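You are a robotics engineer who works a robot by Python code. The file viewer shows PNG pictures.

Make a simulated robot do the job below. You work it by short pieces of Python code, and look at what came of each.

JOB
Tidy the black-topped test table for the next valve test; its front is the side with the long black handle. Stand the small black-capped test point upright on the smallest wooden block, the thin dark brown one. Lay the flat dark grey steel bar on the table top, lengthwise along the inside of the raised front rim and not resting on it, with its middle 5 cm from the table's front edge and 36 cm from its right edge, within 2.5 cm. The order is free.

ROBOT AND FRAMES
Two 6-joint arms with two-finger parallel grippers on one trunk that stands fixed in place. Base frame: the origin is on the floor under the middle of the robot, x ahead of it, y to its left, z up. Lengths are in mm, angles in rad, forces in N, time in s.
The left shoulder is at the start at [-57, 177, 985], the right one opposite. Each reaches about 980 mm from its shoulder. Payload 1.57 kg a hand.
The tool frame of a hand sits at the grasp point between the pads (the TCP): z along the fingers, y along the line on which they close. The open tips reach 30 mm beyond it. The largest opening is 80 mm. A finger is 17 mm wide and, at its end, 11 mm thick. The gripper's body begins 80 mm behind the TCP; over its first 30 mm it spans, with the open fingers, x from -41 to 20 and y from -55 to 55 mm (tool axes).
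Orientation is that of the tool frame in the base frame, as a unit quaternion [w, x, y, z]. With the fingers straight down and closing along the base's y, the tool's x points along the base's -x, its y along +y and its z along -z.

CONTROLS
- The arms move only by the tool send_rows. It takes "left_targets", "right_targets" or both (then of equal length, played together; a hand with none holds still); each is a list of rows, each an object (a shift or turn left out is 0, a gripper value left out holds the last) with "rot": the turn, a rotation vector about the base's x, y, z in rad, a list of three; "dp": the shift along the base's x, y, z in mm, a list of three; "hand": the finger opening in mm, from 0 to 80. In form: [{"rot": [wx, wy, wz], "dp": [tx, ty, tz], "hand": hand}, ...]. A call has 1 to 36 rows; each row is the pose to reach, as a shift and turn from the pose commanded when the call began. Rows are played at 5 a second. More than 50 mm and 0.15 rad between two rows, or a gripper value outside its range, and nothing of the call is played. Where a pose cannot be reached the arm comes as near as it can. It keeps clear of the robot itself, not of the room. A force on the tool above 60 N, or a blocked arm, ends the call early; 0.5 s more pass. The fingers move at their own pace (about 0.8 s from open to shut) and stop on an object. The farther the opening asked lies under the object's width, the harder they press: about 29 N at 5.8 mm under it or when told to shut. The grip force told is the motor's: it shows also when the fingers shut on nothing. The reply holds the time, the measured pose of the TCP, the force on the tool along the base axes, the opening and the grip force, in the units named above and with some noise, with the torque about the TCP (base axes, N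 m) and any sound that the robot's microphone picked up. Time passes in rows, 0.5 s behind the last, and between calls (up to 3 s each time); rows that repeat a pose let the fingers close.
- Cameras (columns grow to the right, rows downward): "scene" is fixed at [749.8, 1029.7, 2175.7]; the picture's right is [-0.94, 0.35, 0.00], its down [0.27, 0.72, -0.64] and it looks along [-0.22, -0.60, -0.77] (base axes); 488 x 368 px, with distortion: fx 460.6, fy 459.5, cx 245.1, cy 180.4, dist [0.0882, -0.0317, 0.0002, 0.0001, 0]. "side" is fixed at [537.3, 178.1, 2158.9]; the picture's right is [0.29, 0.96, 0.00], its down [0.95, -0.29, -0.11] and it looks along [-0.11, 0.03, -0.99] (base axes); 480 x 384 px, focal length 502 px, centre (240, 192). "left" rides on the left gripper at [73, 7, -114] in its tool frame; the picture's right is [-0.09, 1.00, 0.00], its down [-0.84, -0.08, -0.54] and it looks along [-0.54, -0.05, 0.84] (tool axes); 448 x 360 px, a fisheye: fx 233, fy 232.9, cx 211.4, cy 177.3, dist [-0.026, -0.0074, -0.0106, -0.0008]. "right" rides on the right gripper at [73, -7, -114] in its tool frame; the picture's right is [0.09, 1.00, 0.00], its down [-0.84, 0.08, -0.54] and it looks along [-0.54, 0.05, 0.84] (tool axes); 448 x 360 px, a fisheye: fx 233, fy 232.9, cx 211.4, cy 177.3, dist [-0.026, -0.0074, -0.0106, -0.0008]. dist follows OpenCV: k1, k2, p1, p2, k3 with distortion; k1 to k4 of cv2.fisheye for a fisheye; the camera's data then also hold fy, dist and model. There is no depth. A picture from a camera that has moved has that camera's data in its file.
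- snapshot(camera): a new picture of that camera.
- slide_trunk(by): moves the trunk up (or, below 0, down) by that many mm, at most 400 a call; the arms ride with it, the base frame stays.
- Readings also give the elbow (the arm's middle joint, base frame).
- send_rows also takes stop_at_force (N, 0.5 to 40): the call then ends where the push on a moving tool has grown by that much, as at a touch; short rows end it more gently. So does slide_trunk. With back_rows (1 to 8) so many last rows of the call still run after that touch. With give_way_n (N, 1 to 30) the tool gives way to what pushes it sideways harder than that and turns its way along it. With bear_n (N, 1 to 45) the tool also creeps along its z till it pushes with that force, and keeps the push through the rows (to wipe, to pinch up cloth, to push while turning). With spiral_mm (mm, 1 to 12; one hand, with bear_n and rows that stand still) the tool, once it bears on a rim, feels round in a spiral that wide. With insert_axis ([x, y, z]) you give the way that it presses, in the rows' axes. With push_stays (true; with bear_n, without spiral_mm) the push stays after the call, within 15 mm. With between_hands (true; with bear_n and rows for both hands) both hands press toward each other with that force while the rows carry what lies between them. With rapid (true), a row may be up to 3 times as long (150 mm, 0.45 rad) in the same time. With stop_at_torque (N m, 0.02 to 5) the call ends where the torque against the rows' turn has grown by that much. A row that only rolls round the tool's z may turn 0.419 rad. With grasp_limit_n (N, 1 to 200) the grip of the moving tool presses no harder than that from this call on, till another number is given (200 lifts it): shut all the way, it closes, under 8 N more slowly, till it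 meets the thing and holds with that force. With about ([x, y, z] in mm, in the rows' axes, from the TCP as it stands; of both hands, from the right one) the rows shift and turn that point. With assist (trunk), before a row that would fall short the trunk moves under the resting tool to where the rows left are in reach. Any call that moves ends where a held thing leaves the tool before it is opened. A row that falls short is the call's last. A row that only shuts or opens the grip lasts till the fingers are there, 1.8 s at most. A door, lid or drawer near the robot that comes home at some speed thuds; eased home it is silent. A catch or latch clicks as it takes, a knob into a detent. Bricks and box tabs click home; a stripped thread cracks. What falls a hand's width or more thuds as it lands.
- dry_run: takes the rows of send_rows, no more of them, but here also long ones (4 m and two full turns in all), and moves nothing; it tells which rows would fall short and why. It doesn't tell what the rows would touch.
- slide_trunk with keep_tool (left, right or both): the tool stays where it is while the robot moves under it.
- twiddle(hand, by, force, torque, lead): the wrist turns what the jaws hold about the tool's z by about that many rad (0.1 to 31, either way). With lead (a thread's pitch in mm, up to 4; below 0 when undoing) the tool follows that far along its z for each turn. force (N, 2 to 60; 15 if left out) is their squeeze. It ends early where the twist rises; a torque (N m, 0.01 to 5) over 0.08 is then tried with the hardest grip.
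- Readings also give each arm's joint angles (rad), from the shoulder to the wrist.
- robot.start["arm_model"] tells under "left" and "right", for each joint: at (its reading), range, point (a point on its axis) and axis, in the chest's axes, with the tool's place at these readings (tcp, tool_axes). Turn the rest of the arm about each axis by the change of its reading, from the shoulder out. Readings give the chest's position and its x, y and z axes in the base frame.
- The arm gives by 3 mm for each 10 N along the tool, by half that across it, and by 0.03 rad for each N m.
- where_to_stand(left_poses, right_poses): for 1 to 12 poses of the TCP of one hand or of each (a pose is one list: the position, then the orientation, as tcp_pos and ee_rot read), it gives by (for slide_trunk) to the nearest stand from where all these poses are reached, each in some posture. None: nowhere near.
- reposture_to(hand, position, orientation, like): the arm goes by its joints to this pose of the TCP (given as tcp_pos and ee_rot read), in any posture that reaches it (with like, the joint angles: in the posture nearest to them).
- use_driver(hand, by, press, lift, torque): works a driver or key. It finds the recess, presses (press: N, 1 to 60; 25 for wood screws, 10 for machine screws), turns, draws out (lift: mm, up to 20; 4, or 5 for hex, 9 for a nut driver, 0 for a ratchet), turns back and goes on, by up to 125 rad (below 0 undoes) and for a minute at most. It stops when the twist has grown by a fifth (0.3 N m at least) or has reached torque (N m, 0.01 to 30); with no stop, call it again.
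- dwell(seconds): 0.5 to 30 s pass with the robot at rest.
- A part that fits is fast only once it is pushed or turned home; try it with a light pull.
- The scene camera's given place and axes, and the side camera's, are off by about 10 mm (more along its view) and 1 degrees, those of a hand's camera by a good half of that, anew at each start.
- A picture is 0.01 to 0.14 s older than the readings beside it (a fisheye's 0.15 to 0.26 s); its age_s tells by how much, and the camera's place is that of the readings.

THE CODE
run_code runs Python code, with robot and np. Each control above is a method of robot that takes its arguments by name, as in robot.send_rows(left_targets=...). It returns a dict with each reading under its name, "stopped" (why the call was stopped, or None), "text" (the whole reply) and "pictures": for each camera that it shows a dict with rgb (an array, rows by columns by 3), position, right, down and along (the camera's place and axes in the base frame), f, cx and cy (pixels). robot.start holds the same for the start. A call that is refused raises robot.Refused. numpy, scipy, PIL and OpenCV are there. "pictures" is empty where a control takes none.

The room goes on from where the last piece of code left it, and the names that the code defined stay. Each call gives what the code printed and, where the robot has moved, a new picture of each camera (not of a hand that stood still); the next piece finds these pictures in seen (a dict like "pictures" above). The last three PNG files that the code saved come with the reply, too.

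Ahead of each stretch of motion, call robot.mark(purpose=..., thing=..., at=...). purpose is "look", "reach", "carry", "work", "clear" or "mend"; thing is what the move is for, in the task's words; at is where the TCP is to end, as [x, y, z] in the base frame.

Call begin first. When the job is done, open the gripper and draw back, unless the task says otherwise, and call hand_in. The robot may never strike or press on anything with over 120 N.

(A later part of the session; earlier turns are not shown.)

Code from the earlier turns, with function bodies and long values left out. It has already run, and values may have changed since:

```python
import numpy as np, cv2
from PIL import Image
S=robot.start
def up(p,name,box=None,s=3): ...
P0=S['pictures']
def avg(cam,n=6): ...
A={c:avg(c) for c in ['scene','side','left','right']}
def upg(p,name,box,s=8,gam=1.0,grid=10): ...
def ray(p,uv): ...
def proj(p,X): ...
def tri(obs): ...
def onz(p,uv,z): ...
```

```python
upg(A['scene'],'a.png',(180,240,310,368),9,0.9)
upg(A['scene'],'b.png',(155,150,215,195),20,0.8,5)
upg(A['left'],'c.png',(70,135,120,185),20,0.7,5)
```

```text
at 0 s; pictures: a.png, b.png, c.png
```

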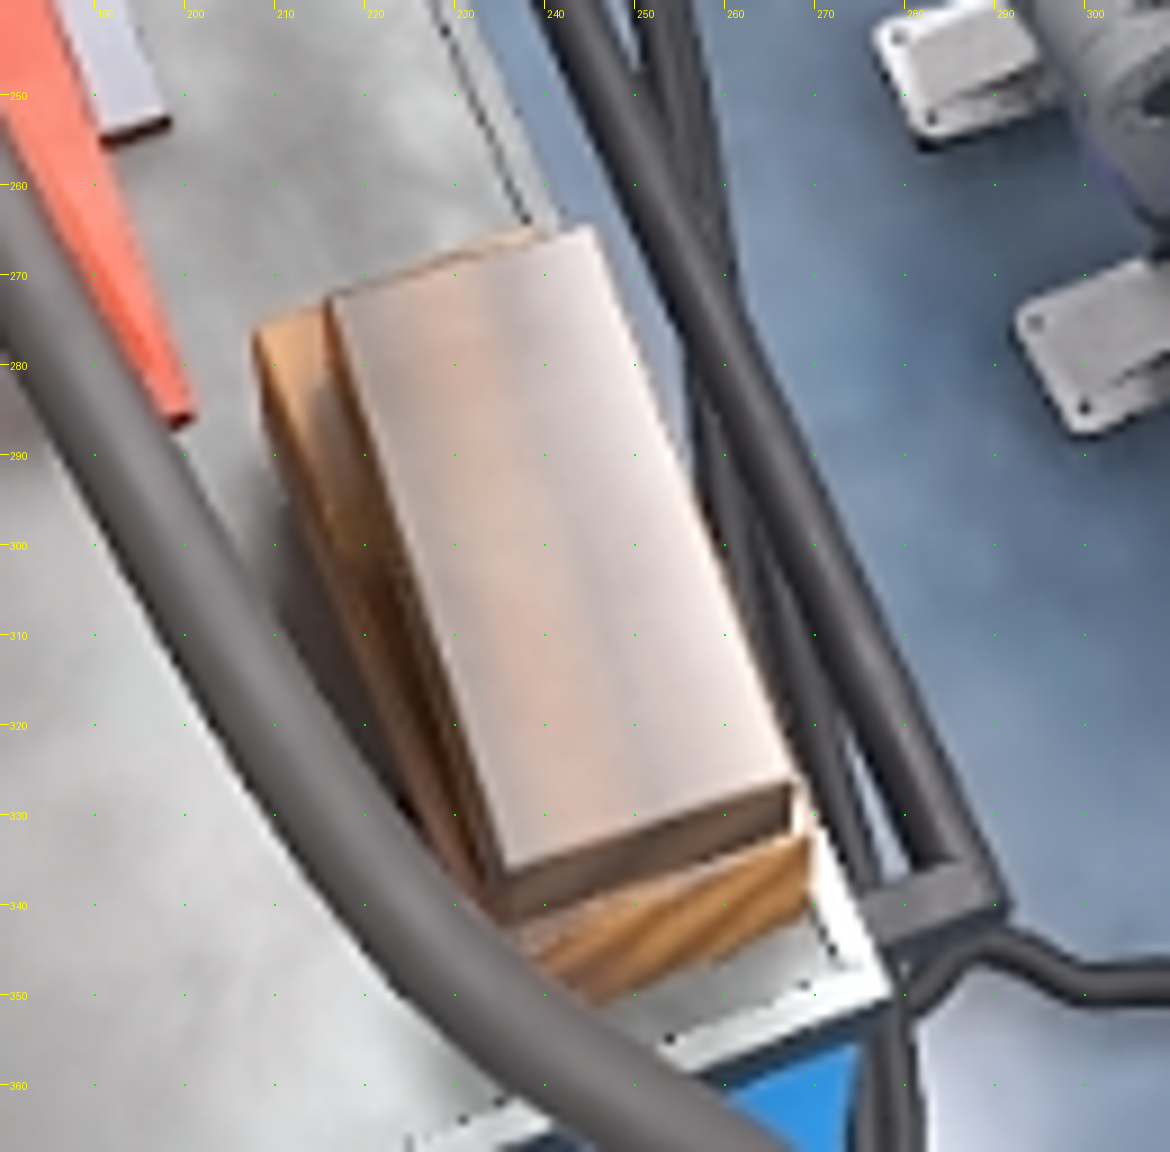

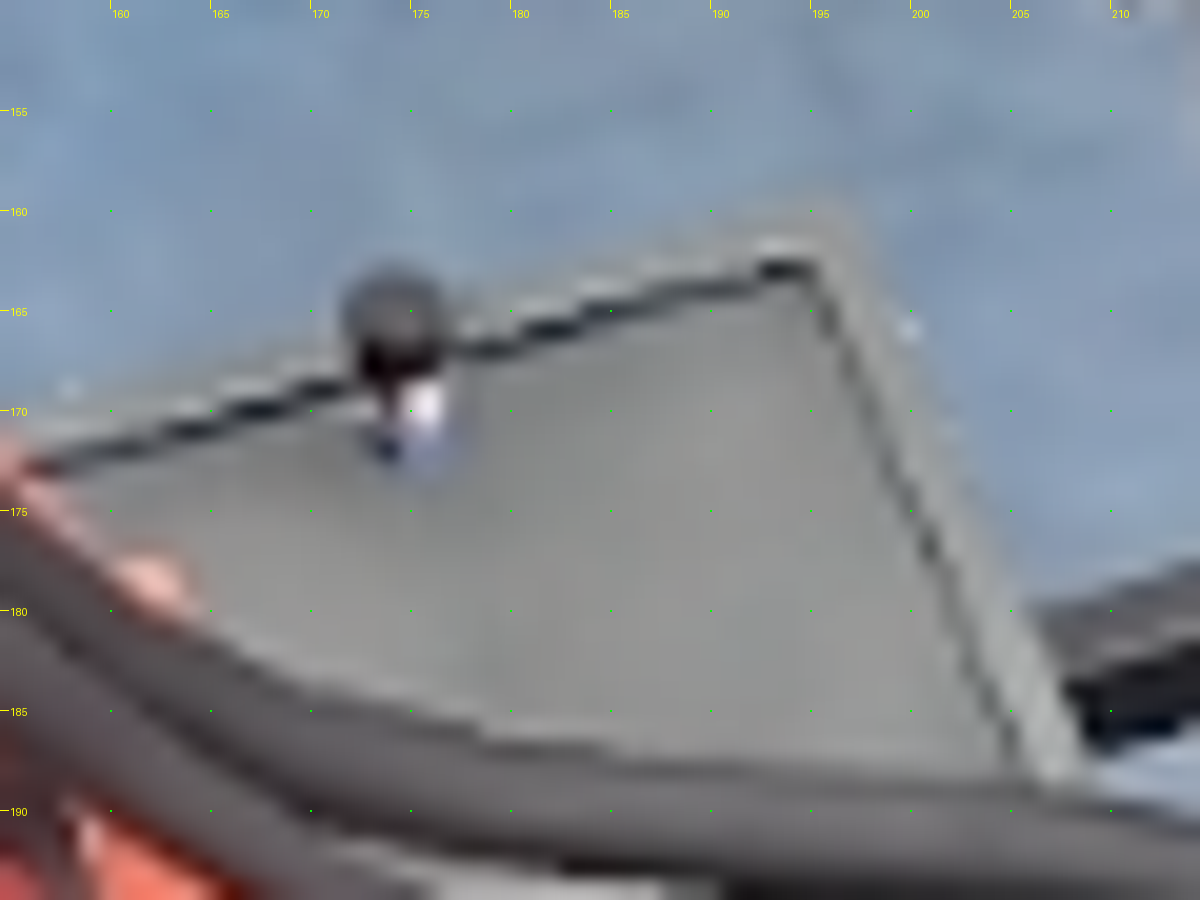

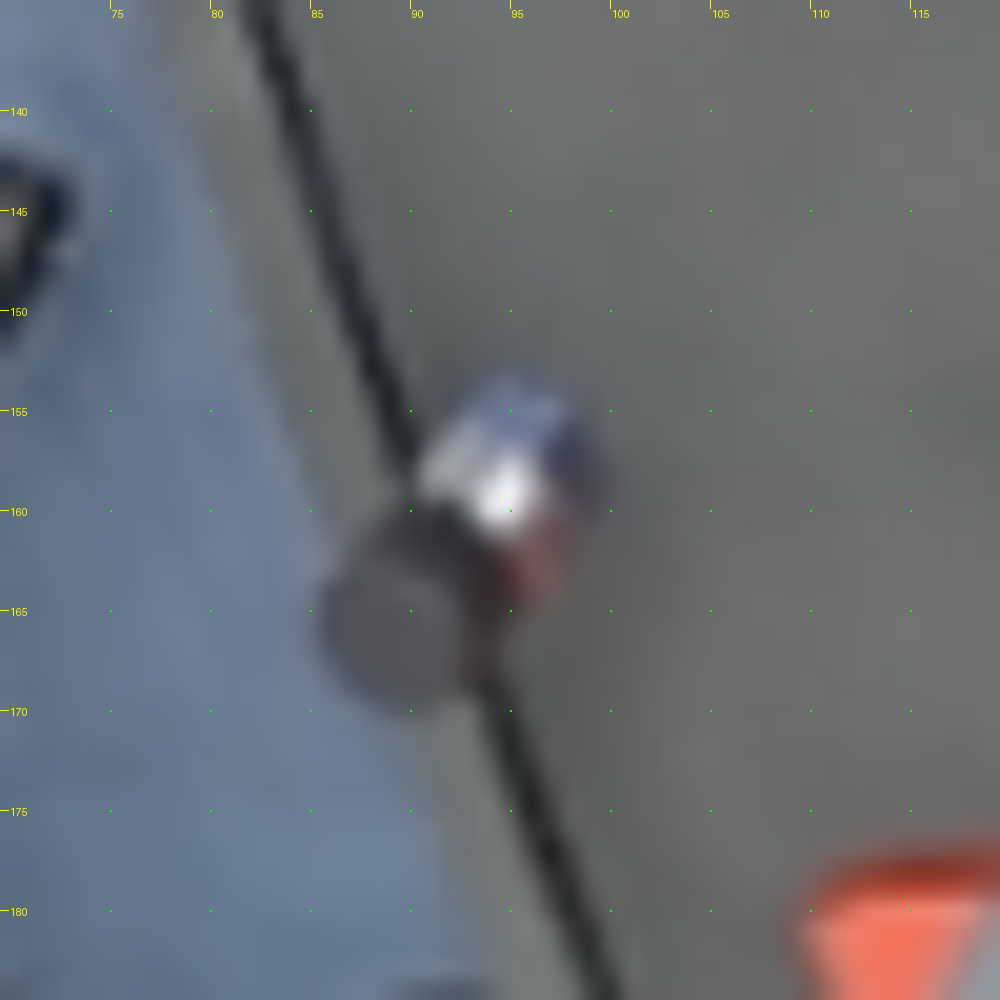

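```python
obs={
'FR':{'scene':(196.6,159.5),'side':(135.7,262.8),'left':(73.8,120.5),'right':(254.7,106.5)},
'FRin':{'scene':(194.8,162.8),'side':(141.3,266),'left':(79.3,125)},
'FL':{'scene':(278.5,350),'side':(424.3,177.5),'left':(415.5,104.8)},
'cap':{'scene':(174.2,165.2),'side':(152.7,297),'left':(89.3,166.4)},
'b_fr':{'scene':(245,264.6),'side':(350.3,204.2),'left':(380,123.3)},
'b_br':{'scene':(216.3,272.6),'side':(360,241.3),'left':(367.5,171.8)},
'b_fl':{'scene':(267.7,326),'side':(430,184.8),'left':(435.3,132)},
'b_bl':{'scene':(235.8,336.2),'side':(440,222),'left':(424.5,170)},
'redL':{'scene':(201,285.3),'side':(344,260.7),'left':(326.3,162.5),'right':(405,191.5)},
'redR':{'side':(168.5,313.5),'left':(109.8,179.5),'scene':(162.5,177)},
'barL':{'scene':(198.2,252.2),'side':(297.7,263.8),'right':(386.7,180.3)},
'barR':{'scene':(179.5,200.8),'right':(319,172.3)},
'low_br':{'scene':(207.7,276.2),'side':(349.5,252.3),'left':(344,168.5),'right':(420.7,197.5)},
'low_fr':{'side':(335.3,212.7),'left':(351,117.8),'right':(434,166)},
'low_fr0':{'side':(330.7,214.5),'left':(333.5,105.8),'right':(420,154.5)},
'low_br0':{'side':(344,251.5),'left':(329.3,151),'right':(408.5,183)},
'hR':{'side':(146.5,233.2),'left':(98.5,74.5),'right':(261,63),'scene':(217.5,177)},
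'hL':{'side':(385.8,162.5),'left':(380.8,64),'right':(435.5,127),'scene':(291.5,339)},
}
for k,o in obs.items(): print(k,*tri([(A[c],uv) for c,uv in o.items()]))
from scipy.optimize import least_squares
from scipy.spatial.transform import Rotation as R
def pert(p,x):
    q=dict(p); r=R.from_rotvec(x[3:6]); q['position']=p['position']+x[:3]
    for k in ['right','down','along']: q[k]=r.apply(p[k])
    return q
cams=['scene','side','left','right']; names=list(obs)
X0=np.array([tri([(A[c],uv) for c,uv in obs[k].items()])[0] for k in names])
def res(x):
    r=[]; C={c:pert(A[c],x[6*i:6*i+6]) for i,c in enumerate(cams)}
    for i,c in enumerate(cams):
        s=1 if i<2 else .55
        r+=list(x[6*i:6*i+3]/(7*s))+list(x[6*i+3:6*i+6]/(0.012*s))
    for j,k in enumerate(names):
        for c,uv in obs[k].items(): r+=list((proj(C[c],x[24+3*j:27+3*j])[0]-uv)/0.5)
    return np.array(r)
sol=least_squares(res,np.r_[np.zeros(24),X0.ravel()],loss='soft_l1',x_scale='jac')
C={c:pert(A[c],sol.x[6*i:6*i+6]) for i,c in enumerate(cams)}
print(sol.x[:24].reshape(4,6).round(4))
for k,o in obs.items(): print(k,*tri([(C[c],uv) for c,uv in o.items()]))
```

```text
FR [503.9 -92.5 913.2] [[4.1, 1.3], [-5.1, 5.3], [1.1, 2.8], [3.9, -0.4]]
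FRin [514.1 -71.  927.5] [[4.6, 0.2], [-2.3, 3.8], [2.0, 3.9]]
FL [502.7 653.8 922.4] [[3.8, 2.2], [-5.2, 2.3], [2.1, 3.4]]
cap [591.5 -61.5 952.1] [[4.4, 0.8], [-3.2, 3.8], [2.4, 3.8]]
b_fr [ 516.3  435.7 1025.4] [[3.7, 1.6], [-4.2, 2.8], [2.5, 4.3]]
b_br [ 601.5  431.  1025.6] [[3.0, 1.9], [-3.9, 2.5], [2.2, 3.2]]
b_fl [ 525.2  621.3 1026.6] [[3.8, 2.3], [-5.0, 2.2], [1.7, 3.8]]
b_bl [ 611.7  616.4 1026. ] [[3.0, 2.4], [-4.5, 2.1], [1.5, 2.8]]
redL [644.6 400.1 916.6] [[2.7, 2.7], [-4.6, 4.1], [0.1, 3.0], [2.3, -1.2]]
redR [641.1 -42.2 926.7] [[-3.7, 3.9], [2.3, 4.0], [4.7, 1.2]]
barL [620.2 289.2 917.9] [[2.5, 2.3], [-4.4, 4.7], [2.7, 0.4]]
barR [623.6  61.6 914.4] [[0.8, 0.2], [-0.7, 1.1]]
low_br [623.6 408.9 976. ] [[2.6, 2.5], [-4.3, 3.5], [0.5, 3.1], [1.7, -0.8]]
low_fr [526.2 417.  962.4] [[-0.8, 2.7], [2.3, 1.1], [0.5, -2.4]]
low_fr0 [527.3 417.8 892.8] [[-1.0, 3.0], [2.2, 1.7], [0.7, -3.1]]
low_br0 [625.1 420.  893.7] [[-1.3, 3.2], [2.1, 0.6], [0.8, -2.3]]
hR [433.4 -68.3 809.4] [[-5.8, 5.4], [0.6, 2.6], [4.3, 0.5], [4.5, 1.4]]
hL [434.9 606.4 812.4] [[-5.8, 4.2], [1.0, 3.6], [1.9, -1.3], [3.2, 3.0]]
[[ 3.6411e+00 -2.0337e+00  4.2941e+00  5.0000e-03  5.7000e-03 -9.7000e-03]
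 [-3.1513e+00  2.2273e+00 -1.0976e+00 -1.7500e-02 -5.1000e-03  8.5000e-03]
 [ 1.8493e+00 -1.2924e+00 -6.3340e-01 -3.8000e-03 -3.1000e-03 -3.0000e-04]
 [-2.0000e+00  1.2325e+00 -1.5440e-01  2.2000e-03  3.9000e-03  8.2000e-03]]
FR [501.  -96.9 913.4] [[0.2, -0.0], [0.4, 0.2], [-0.2, 0.2], [-0.2, -0.2]]
FRin [512.2 -86.6 911.4] [[-0.1, -0.2], [0.1, 0.2], [0.2, -0.4]]
FL [500.1 647.9 913.7] [[0.1, 0.0], [-0.0, 0.0], [0.0, 0.0]]
cap [590.4 -72.9 943.5] [[-0.1, -0.1], [0.0, -0.2], [0.2, -0.1]]
b_fr [ 513.7  429.1 1020.3] [[0.1, -0.1], [0.2, -0.0], [-0.2, 0.0]]
b_br [ 598.8  424.2 1021.6] [[-0.4, -0.1], [0.1, -0.3], [0.1, -0.3]]
b_fl [ 522.5  614.9 1019.8] [[0.2, 0.0], [-0.1, 0.0], [-0.0, 0.2]]
b_bl [ 609.1  609.6 1020. ] [[-0.2, -0.1], [0.0, 0.1], [0.2, -0.4]]
redL [639.7 394.2 917.6] [[0.0, 0.1], [-0.0, 0.2], [-0.3, 0.2], [0.3, -0.2]]
redR [640.1 -52.3 919.8] [[-0.4, -0.1], [0.0, 0.5], [0.2, 0.3]]
barL [614.  283.3 916.6] [[0.0, 0.2], [-0.3, -0.2], [0.0, 0.3]]
barR [613.8  65.6 915.2] [[-0.2, -0.0], [0.2, -0.3]]
low_br [618.6 402.9 976.7] [[-0.1, -0.1], [0.1, -0.3], [0.1, -0.0], [-0.2, 0.1]]
low_fr [521.4 398.6 976.6] [[-0.0, -0.2], [-0.0, -0.3], [-0.1, 0.3]]
low_fr0 [522.5 398.7 910. ] [[0.1, 0.1], [-0.2, 0.4], [0.2, -0.4]]
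low_br0 [617.7 402.8 908.8] [[-0.1, -0.3], [0.1, -0.1], [-0.2, 0.3]]
hR [430.4 -73.9 806.9] [[-0.3, 0.4], [-0.3, 0.0], [0.2, 0.5], [0.5, 0.2]]
hL [430.6 600.7 809.8] [[0.1, 0.6], [0.3, 0.5], [0.1, -0.9], [-0.1, -0.1]]
at 0 s; pictures: none, as the robot has not moved
```

```python
from scipy.interpolate import splprep,splev
def curve(pts,n=400):
    pts=np.array(pts,float); t,u=splprep(pts.T,s=0,k=min(3,len(pts)-1)); return np.array(splev(np.linspace(0,1,n),t)).T
def match(c1,pts1,c2,pts2):
    cv=curve(pts2); out=[]
    rs=[ray(C[c2],q) for q in cv]
    for uv in pts1:
        o,d=ray(C[c1],uv)
        e=[abs((o2-o)@np.cross(d,d2))/np.linalg.norm(np.cross(d,d2)) for o2,d2 in rs]
        i=int(np.argmin(e)); X=tri([(C[c1],uv),(C[c2],cv[i])])[0]; out.append(X)
        print(uv,X,round(e[i],1),{c:proj(C[c],X)[0].round(0).tolist() for c in cams if c not in(c1,c2)})
    return np.array(out)
h1_sc=[(139,160),(150,172),(160,181),(170,186),(180,189),(200,191),(215,193),(230,198),(240,205),(248,217),(254,235),(258,260)]
h2_sc=[(140,169),(150,178),(160,186),(170,193),(180,198),(190,201),(205,203),(220,204.5),(230,208),(240,214),(247,225),(251,240)]
h1_l=[(165,57),(157,75),(154,100),(153,130),(153.5,160),(154.5,190),(154.5,220),(153,250),(152,272)]
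h2_l=[(194,53),(184,73),(180.5,100),(179,130),(178.5,160),(177.5,190),(176,220),(175,250),(174,272)]
H1=match('left',h1_l,'scene',h1_sc);print();H2=match('left',h2_l,'scene',h2_sc);print()
h3_sd=[(384,331),(389,315),(400,300),(420,287),(445,268),(465,250),(473,225),(470,195),(462,176)]
h3_sc=[(144,229),(155,231),(165,238),(172,250),(181,266),(191,283),(201,302),(215,325),(230,342),(245,356),(258,367)]
H3=match('side',h3_sd,'scene',h3_sc)
upg(A['side'],'a.png',(130,270,480,384),4,0.8)
upg(A['scene'],'b.png',(0,90,200,310),6,0.8)
```

```text
(165, 57) [422.5  95.6 861. ] 0.3 {'side': [204.0, 212.0], 'right': [343.0, 81.0]}
(157, 75) [452.2  82.  886.4] 0.3 {'side': [201.0, 224.0], 'right': [341.0, 96.0]}
(154, 100) [491.2  77.5 917.5] 0.1 {'side': [203.0, 239.0], 'right': [342.0, 118.0]}
(153, 130) [536.3  73.3 942.9] 0.2 {'side': [205.0, 258.0], 'right': [340.0, 145.0]}
(153.5, 160) [581.   69.9 964.5] 0.1 {'side': [208.0, 277.0], 'right': [336.0, 171.0]}
(154.5, 190) [621.1  68.7 993.9] 0.3 {'side': [212.0, 295.0], 'right': [334.0, 198.0]}
(154.5, 220) [ 653.8   67.9 1031. ] 0.5 {'side': [214.0, 311.0], 'right': [335.0, 225.0]}
(153, 250) [ 677.2   67.6 1074. ] 0.3 {'side': [216.0, 324.0], 'right': [338.0, 251.0]}
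(152, 272) [ 689.5   68.5 1107.4] 0.6 {'side': [217.0, 333.0], 'right': [341.0, 270.0]}

(194, 53) [423.2 148.1 850.1] 0.4 {'side': [224.0, 207.0], 'right': [359.0, 87.0]}
(184, 73) [456.8 129.  880.2] 0.6 {'side': [220.0, 220.0], 'right': [356.0, 102.0]}
(180.5, 100) [498.8 121.4 912.4] 0.3 {'side': [221.0, 237.0], 'right': [357.0, 125.0]}
(179, 130) [545.1 115.1 932.8] 0.5 {'side': [223.0, 256.0], 'right': [352.0, 150.0]}
(178.5, 160) [588.6 110.4 958.7] 0.5 {'side': [226.0, 275.0], 'right': [349.0, 175.0]}
(177.5, 190) [624.2 107.3 993.5] 0.5 {'side': [228.0, 291.0], 'right': [349.0, 200.0]}
(176, 220) [ 652.8  104.4 1033.8] 0.2 {'side': [230.0, 306.0], 'right': [351.0, 225.0]}
(175, 250) [ 675.6  103.1 1075.9] 0.0 {'side': [232.0, 319.0], 'right': [353.0, 250.0]}
(174, 272) [ 691.1  101.5 1106.2] 0.3 {'side': [233.0, 329.0], 'right': [354.0, 268.0]}

(384, 331) [ 749.1  368.6 1243.7] 0.1 {'left': [358.0, 340.0], 'right': [426.0, 305.0]}
(389, 315) [ 725.3  386.  1242.6] 0.3 {'left': [373.0, 330.0], 'right': [434.0, 297.0]}
(400, 300) [ 707.9  415.5 1232.3] 0.1 {'left': [391.0, 314.0], 'right': [441.0, 286.0]}
(420, 287) [ 698.8  462.3 1215.9] 0.2 {'left': [410.0, 292.0], 'right': [447.0, 276.0]}
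(445, 268) [ 682.8  526.6 1190. ] 0.2 {'left': [430.0, 263.0], 'right': [453.0, 261.0]}
(465, 250) [ 666.7  590.4 1149.1] 0.2 {'left': [441.0, 233.0], 'right': [456.0, 244.0]}
(473, 225) [ 630.3  649.7 1085. ] 0.3 {'left': [445.0, 194.0], 'right': [459.0, 221.0]}
(470, 195) [ 576.4  697.1 1009.1] 12.7 {'left': [442.0, 153.0], 'right': [459.0, 195.0]}
(462, 176) [551.8 696.  993.9] 57.7 {'left': [441.0, 140.0], 'right': [460.0, 187.0]}
at 0 s; pictures: a.png, b.png
```

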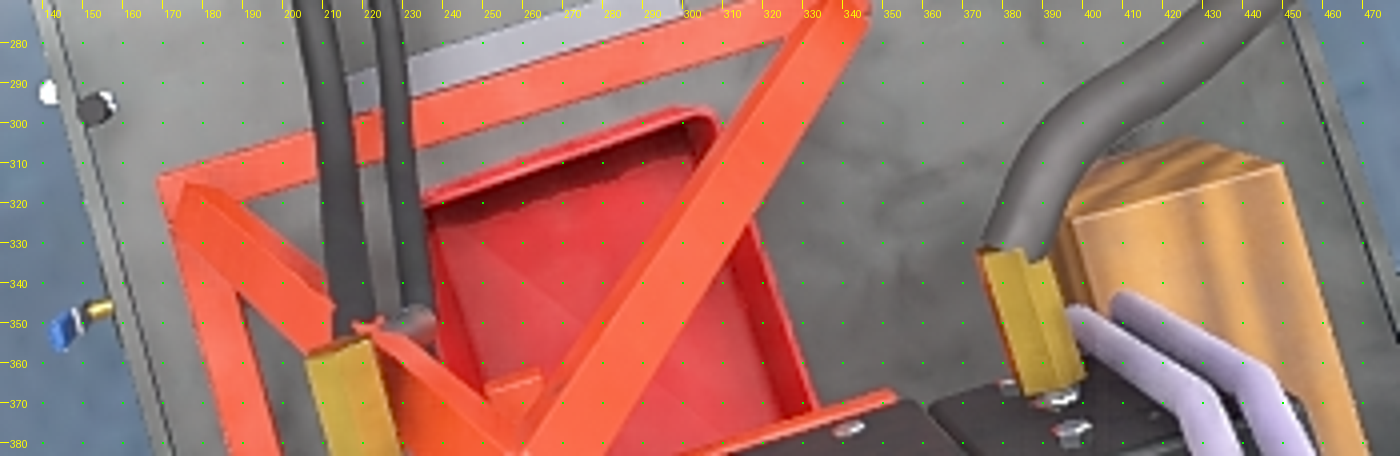

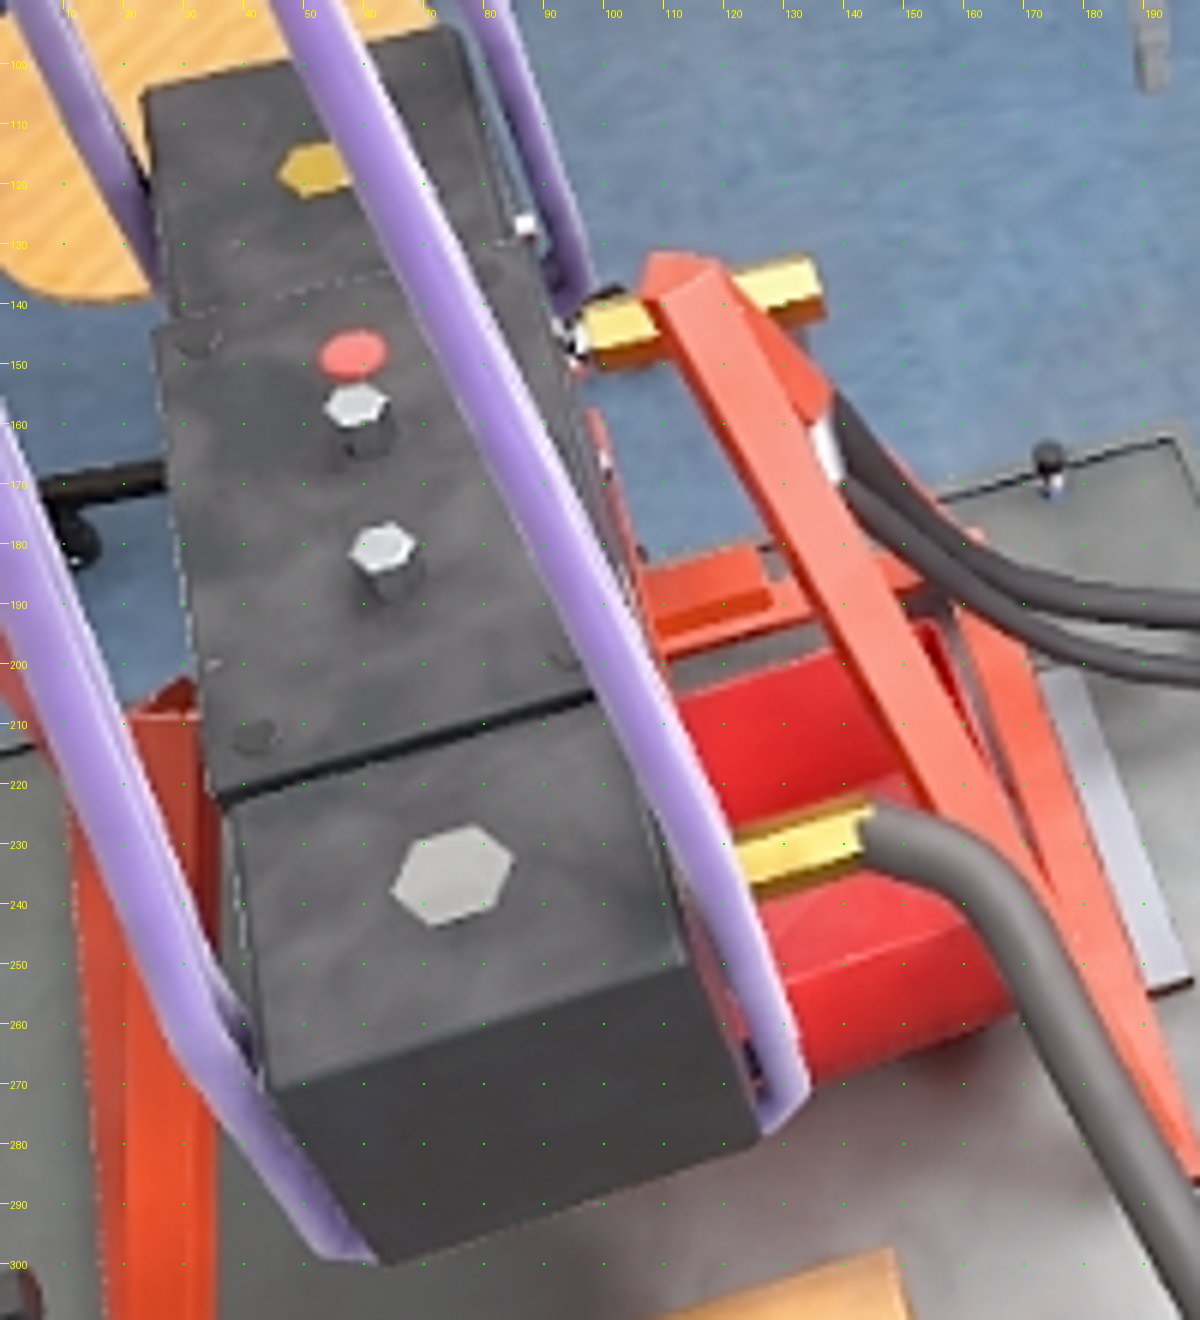

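```python
print('bin',tri([(C['left'],(283,221)),(C['side'],(307,297)),(C['right'],(392.5,229))]))
print('yellowR',tri([(C['side'],(214,356)),(C['scene'],(135.5,136))]))
st=match('side',[(340,267),(322,295),(303,325),(285,353),(270,377)],'scene',[(198,281),(178,247),(155,205),(135,170),(116,137)])
def Q(q): return R.from_quat([q[1],q[2],q[3],q[0]])
def q_of(r): x,y,z,w=r.as_quat(); return [w,x,y,z]
DOWN=Q([0,0,1,0])
def yawR(a): return R.from_rotvec([0,0,a])*DOWN
print(robot.where_to_stand(left_poses=[[627,200,945]+q_of(DOWN),[550,292,945]+q_of(DOWN),[590,-73,945]+q_of(DOWN),[560,510,1060]+q_of(DOWN),[560,510,1160]+q_of(DOWN),[550,100,1100]+q_of(DOWN)])['text'])
print(robot.dry_run(left_targets=[{'dp':[146,23,-236]},{'dp':[69,115,-236]},{'dp':[69,100,-120]},{'dp':[109,-250,-120]},{'dp':[109,-250,-236]},{'dp':[109,-250,-100]},{'dp':[79,333,-80]},{'dp':[79,333,-125]}])['text'])
for uv in [(297.7,263.8),(300.7,273.3),(232,283.8),(232.5,294)]: print(onz(C['side'],uv,916))
for uv in [(198.2,252.2),(190.3,254.5),(179.5,200.8),(172,201.8)]: print(onz(C['scene'],uv,916))
```

```text
bin (array([ 683.8,  275.3, 1021.2]), [[-1.3, -0.6], [0.7, -0.2], [0.2, 0.4]])
yellowR (array([ 703. ,   69.4, 1262.6]), [[0.0, -0.0], [-0.0, -0.0]])
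(340, 267) [648.7 376.6 941.8] 0.1 {'left': [322.0, 173.0], 'right': [405.0, 199.0]}
(322, 295) [ 682.7  301.9 1065.6] 0.0 {'left': [304.0, 237.0], 'right': [407.0, 241.0]}
(303, 325) [ 710.5  237.8 1180.6] 0.1 {'left': [274.0, 317.0], 'right': [405.0, 291.0]}
(285, 353) [ 732.3  189.  1263.5] 0.2 {'left': [240.0, 379.0], 'right': [395.0, 334.0]}
(270, 377) [ 748.2  154.4 1323.5] 0.1 {'left': [214.0, 414.0], 'right': [382.0, 365.0]}
by: None
left hand would fall short: row 4, 6, 7, 8 (row 4: the arm is stretched; short by 30.0 mm and 0.0 rad; the last pose is in reach with the trunk moved by 50.0 mm; with assist the robot looks for a place from which the rows are in reach)
[614.6 284.  916. ]
[638.7 284.3 916. ]
[615.8 116.1 916. ]
[639.7 110.4 916. ]
[613.8 282.2 916. ]
[639.3 281.2 916. ]
[613.2  66.7 916. ]
[638.1  61.7 916. ]
at 0 s; pictures: scene, side
```

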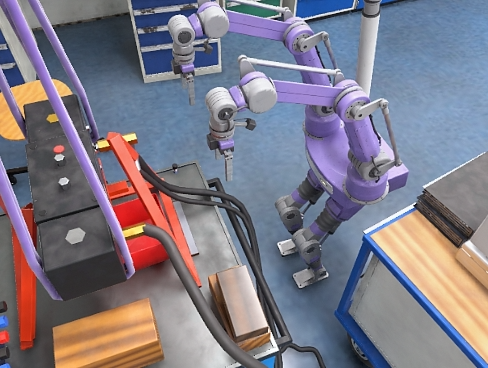

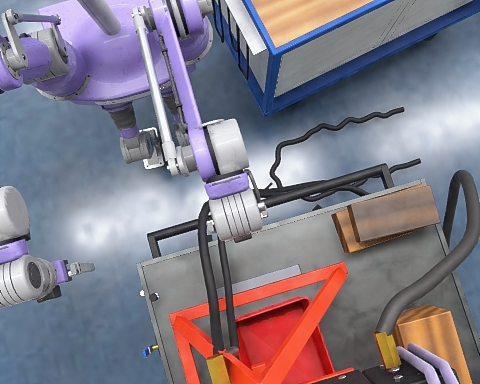

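```python
def ori(yaw,tilt): return R.from_rotvec([0,0,np.radians(yaw)])*R.from_rotvec([0,-np.radians(tilt),0])*DOWN
cur={'p':np.array(S['left_tcp_pos'],float),'r':Q(S['left_ee_rot'])}
def row(p,r,hand=None):
    d={'dp':(np.array(p,float)-cur['p']).tolist(),'rot':(r*cur['r'].inv()).as_rotvec().tolist()}
    if hand is not None: d['hand']=float(hand)
    return d
print(ori(0,20).apply([0,0,1]))
for t in [0,10,20,30]:
  for p,y in [([560,515,1060],25),([555,490,1060],25),([550,500,1110],25),([550,400,1110],18),([585,-73,945],-10),([570,-60,1060],-10)]:
    print(t,p,robot.dry_run(left_targets=[row(p,ori(y,t))])['text'][:150])
```

```text
[ 0.34202014  0.         -0.93969262]
0 [560, 515, 1060] left hand would fall short: row 1 (row 1: the arm is stretched; short by 43.0 mm and 0.052 rad; the last pose is in reach with the trunk moved by 50.0
0 [555, 490, 1060] left hand would fall short: row 1 (row 1: the arm is stretched; short by 9.0 mm and 0.017 rad; the last pose is in reach with the trunk moved by 50.0 
0 [550, 500, 1110] left hand would fall short: row 1 (row 1: the arm is stretched; short by 71.0 mm and 0.105 rad; the last pose is in reach with the trunk moved by 50.0
0 [550, 400, 1110] every row is in reach
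0 [585, -73, 945] every row is in reach
0 [570, -60, 1060] every row is in reach
10 [560, 515, 1060] every row is in reach
10 [555, 490, 1060] every row is in reach
10 [550, 500, 1110] every row is in reach
10 [550, 400, 1110] every row is in reach
10 [585, -73, 945] every row is in reach
10 [570, -60, 1060] every row is in reach
20 [560, 515, 1060] every row is in reach
20 [555, 490, 1060] every row is in reach
20 [550, 500, 1110] every row is in reach
20 [550, 400, 1110] every row is in reach
20 [585, -73, 945] every row is in reach
20 [570, -60, 1060] every row is in reach
30 [560, 515, 1060] every row is in reach
30 [555, 490, 1060] every row is in reach
30 [550, 500, 1110] every row is in reach
30 [550, 400, 1110] every row is in reach
30 [585, -73, 945] every row is in reach
30 [570, -60, 1060] every row is in reach
at 0 s; pictures: scene, side
```

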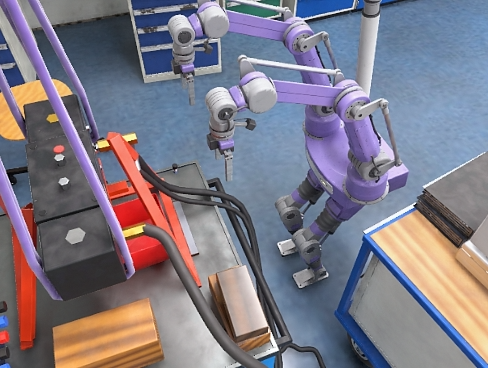

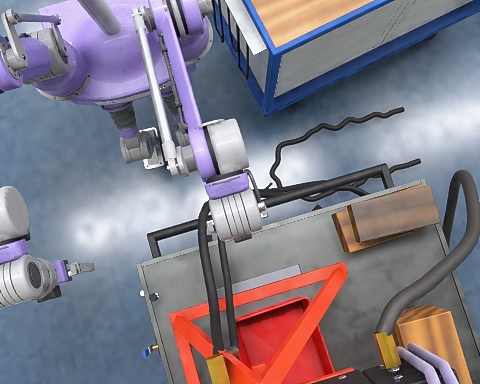

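```python
from scipy.spatial.transform import Slerp
from scipy.interpolate import CubicSpline
cur['h']=80
def plan(pts,r=None,hand=None,n=None,vmax=38):
    P=np.array([cur['p']]+[np.array(p,float) for p in pts]); r=cur['r'] if r is None else r
    d=np.r_[0,np.cumsum(np.linalg.norm(np.diff(P,axis=0),axis=1)+1e-6)]
    cs=CubicSpline(d/d[-1],P,bc_type='natural')
    ang=(r*cur['r'].inv()).magnitude()
    if n is None: n=int(max(3,np.ceil(1.57*d[-1]/vmax),np.ceil(1.57*ang/0.12)))
    sl=Slerp([0,1],R.concatenate([cur['r'],r])); rows=[]
    for i in range(1,n+1):
        s=min(1,(1-np.cos(np.pi*i/n))/2)
        rows.append(row(cs(s),sl(s),None if hand is None else cur['h']+(hand-cur['h'])*min(1,1.5*i/n)))
    return rows,P[-1],r
def show(o):
    print('stopped:',o['stopped'],*[f"{k[5:]}={o[k]}" for k in ['left_tcp_pos','left_ee_rot','left_contact_force','left_ft_torque','left_grip_width','left_gripper_force']],sep='\n  ')
    for l in o['text'].split('\n'):
        if 'sound' in l.lower() or 'heard' in l.lower(): print(l)
def go(pts,r=None,hand=None,n=None,vmax=38,**kw):
    rows,p,r=plan(pts,r,hand,n,vmax)
    o=robot.send_rows(left_targets=rows,**kw)
    if o['stopped']: cur['p']=np.array(o['left_tcp_pos'],float); cur['r']=Q(o['left_ee_rot'])
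    else: cur['p']=p; cur['r']=r
    if hand is not None: cur['h']=hand
    show(o); return o
robot.mark(purpose='reach',thing='flat dark grey steel bar',at=[618,192,985])
o=go([[585,188,1085],[618,192,985]],ori(0,5),60)
L1=avg('left')
upg(L1,'a.png',(0,0,448,360),3,0.8,20)
upg(L1,'b.png',(230,120,380,230),9,0.8)
```

```text
stopped:
  None
  tcp_pos=[617.4, 191.1, 985.7]
  ee_rot=[0.043, 0.0, 0.999, 0.002]
  contact_force=[-0.3, 0.0, 0.3]
  ft_torque=[-0.02, -0.03, -0.02]
  grip_width=60.9
  gripper_force=0.0
at 3 s; pictures: scene, left, side, a.png, b.png
```

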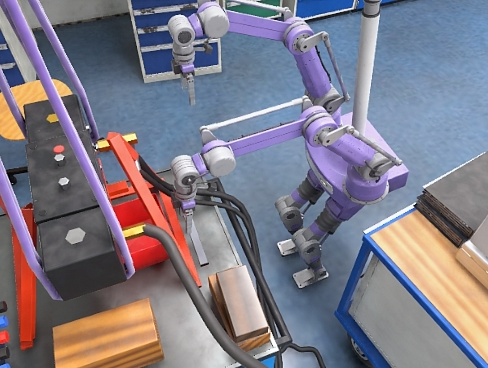

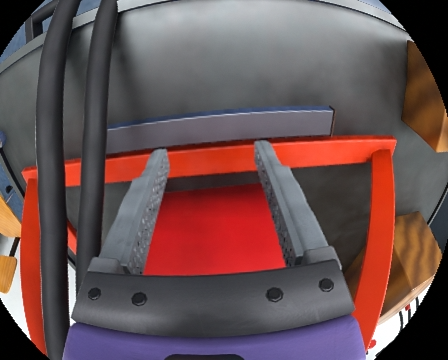

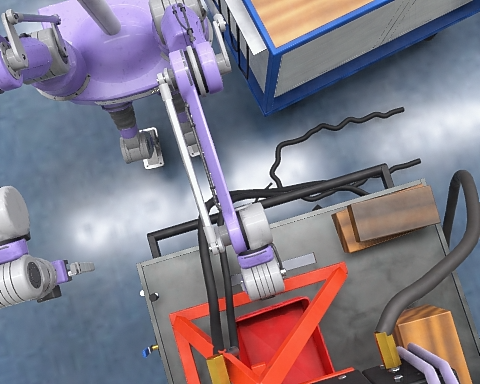

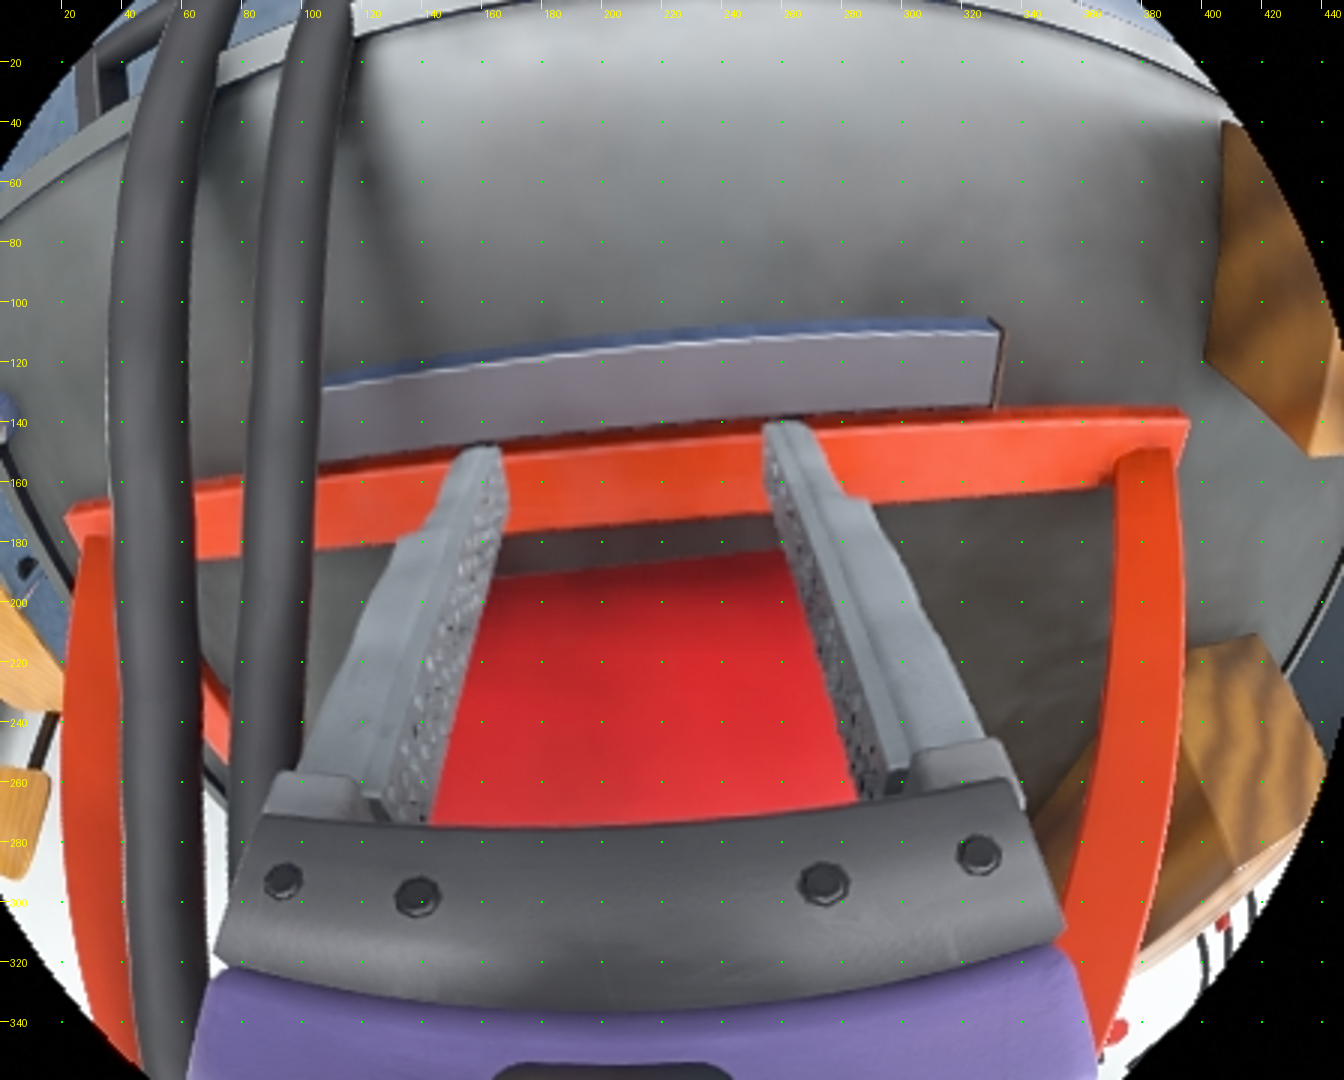

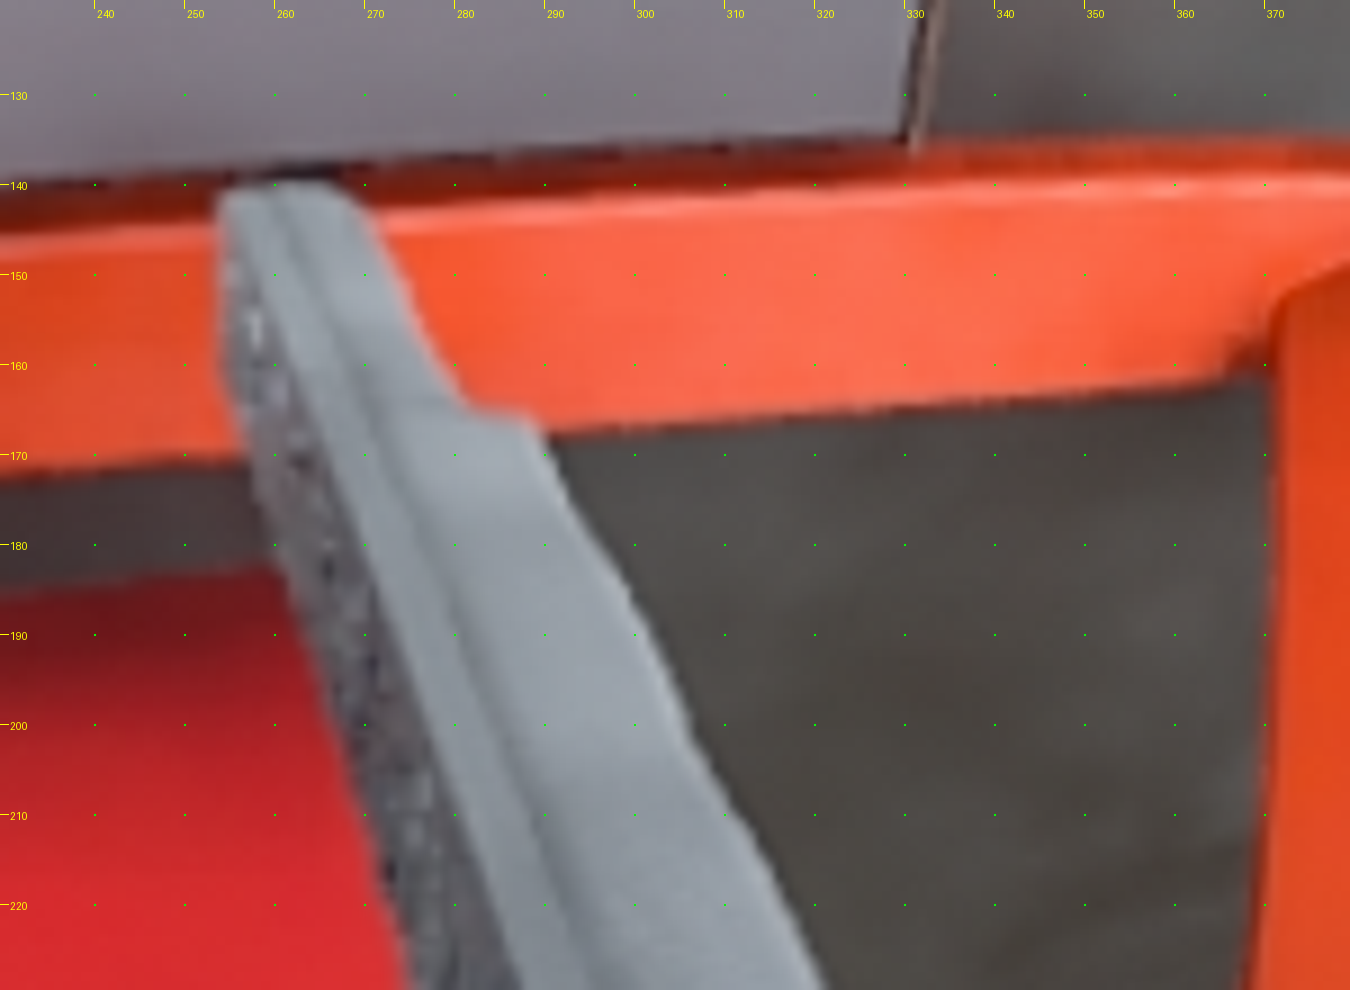

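```python
upg(L1,'a.png',(300,95,350,145),22,0.8,5)
S1=avg('scene'); D1=avg('side')
upg(S1,'b.png',(170,225,215,265),24,1,5)
upg(A['right'],'c.png',(305,160,400,205),14,0.8,5)
```

```text
at 3 s; pictures: a.png, b.png, c.png
```

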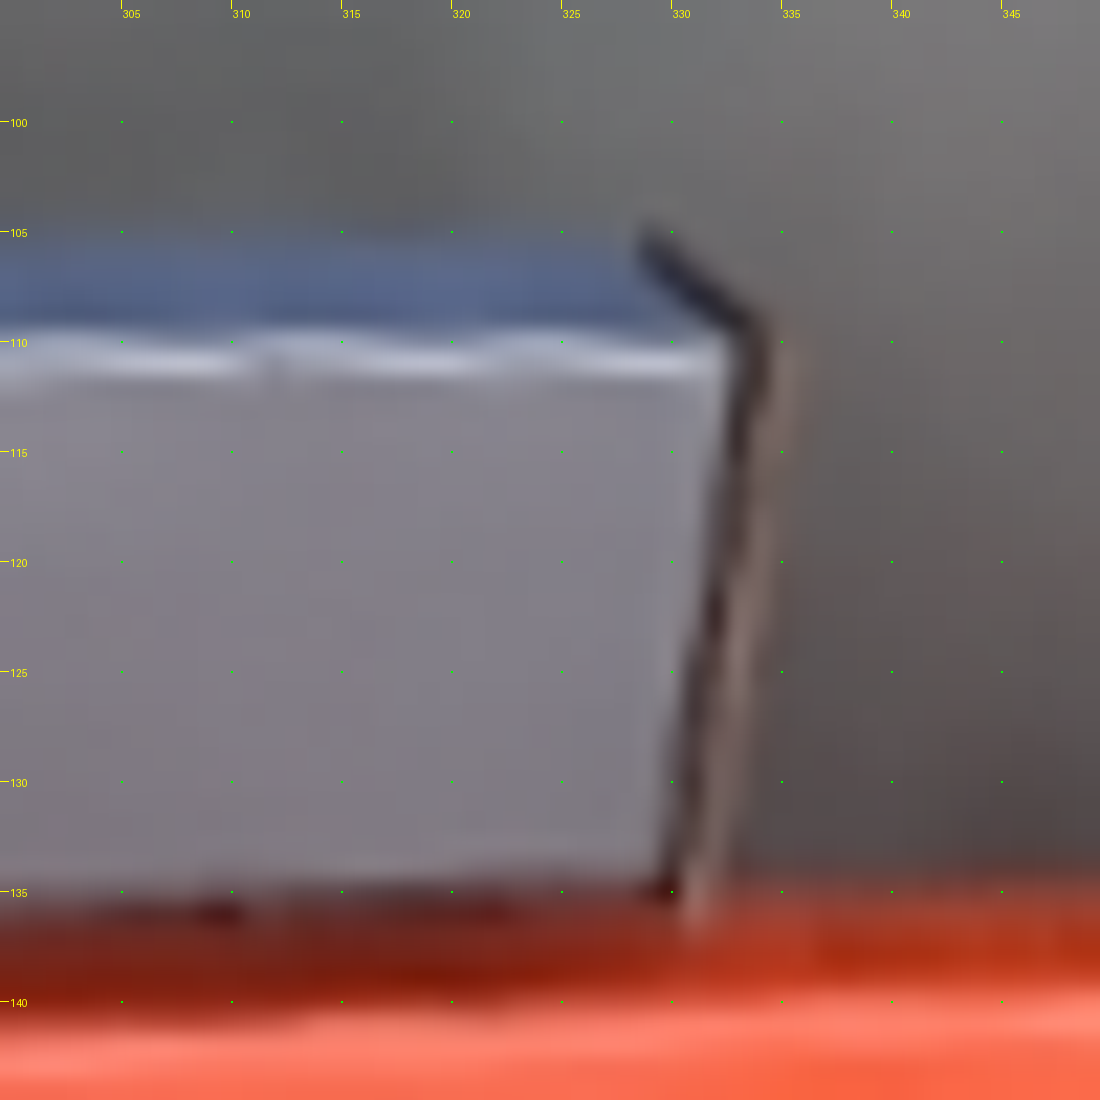

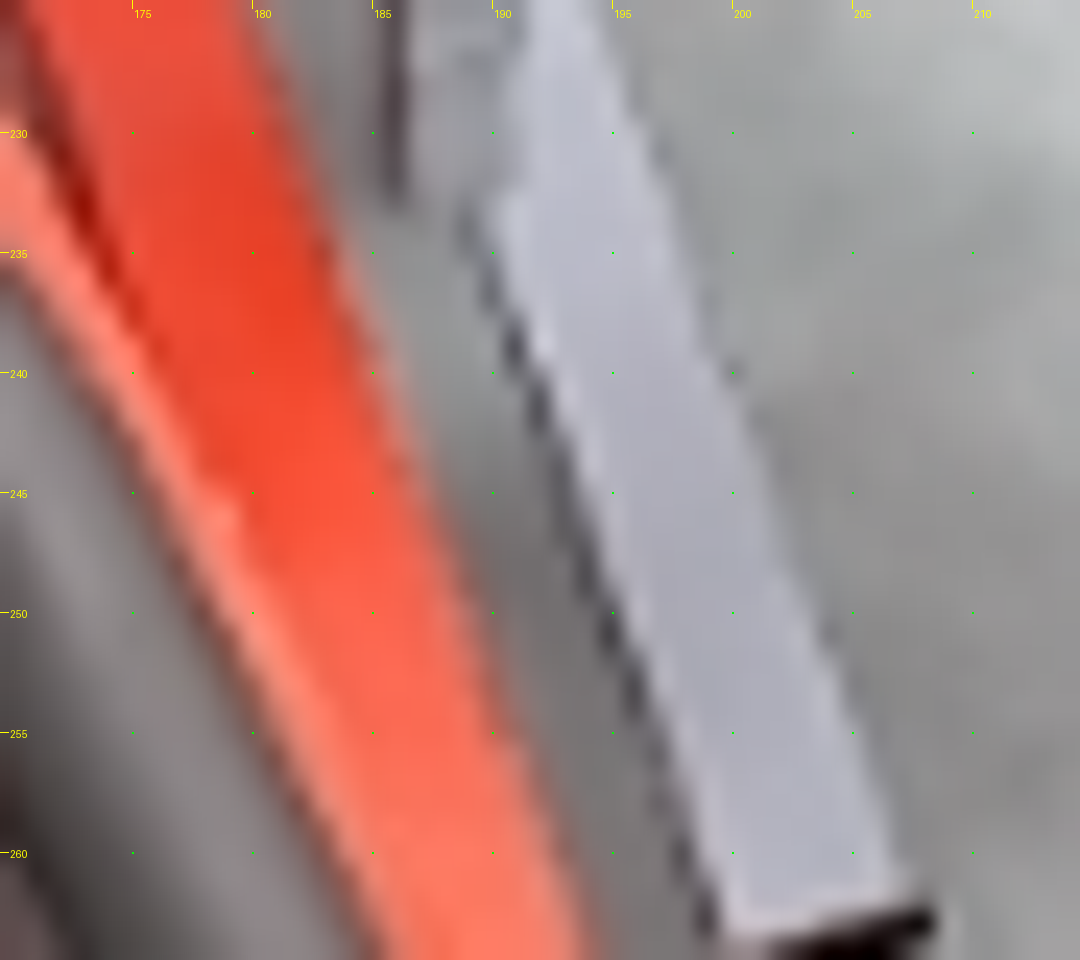

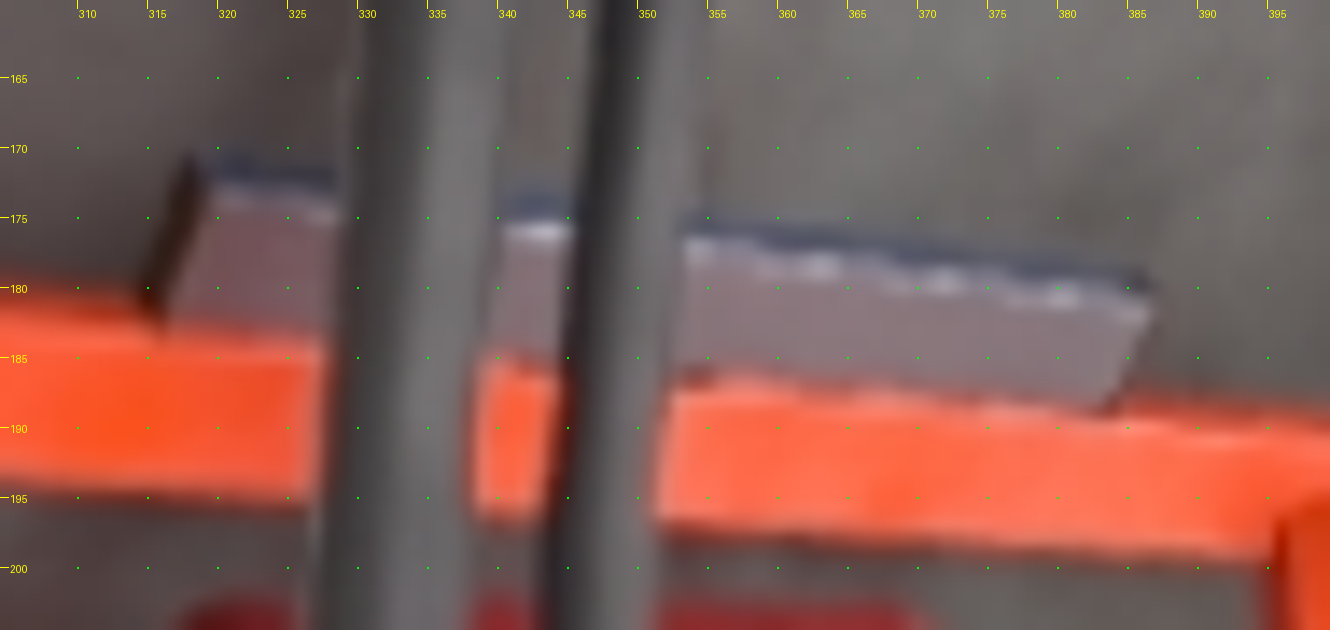

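```python
xc={c:sol.x[6*i:6*i+6] for i,c in enumerate(cams)}
Rl0=np.array([A['left'][k] for k in ['right','down','along']]).T
def corr(p,c):
    if c!='left': return pert(p,xc[c])
    Rn=np.array([p[k] for k in ['right','down','along']]).T; M=Rn@Rl0.T
    return pert(p,np.r_[M@xc[c][:3],M@xc[c][3:]])
upg(S1,'a.png',(130,140,300,310),7,0.8)
upg(D1,'b.png',(190,210,360,330),8,0.8)
d=np.hstack([np.abs(S1['rgb']-A['scene']['rgb'])[:368,:480],np.abs(D1['rgb']-A['side']['rgb'])[:368]])*3
Image.fromarray(d.clip(0,255).astype(np.uint8)).resize((1440,552)).save('c.png')
print(robot.snapshot(camera='left')['text'])
```

```text
taken
at 3 s; pictures: a.png, b.png, c.png
```

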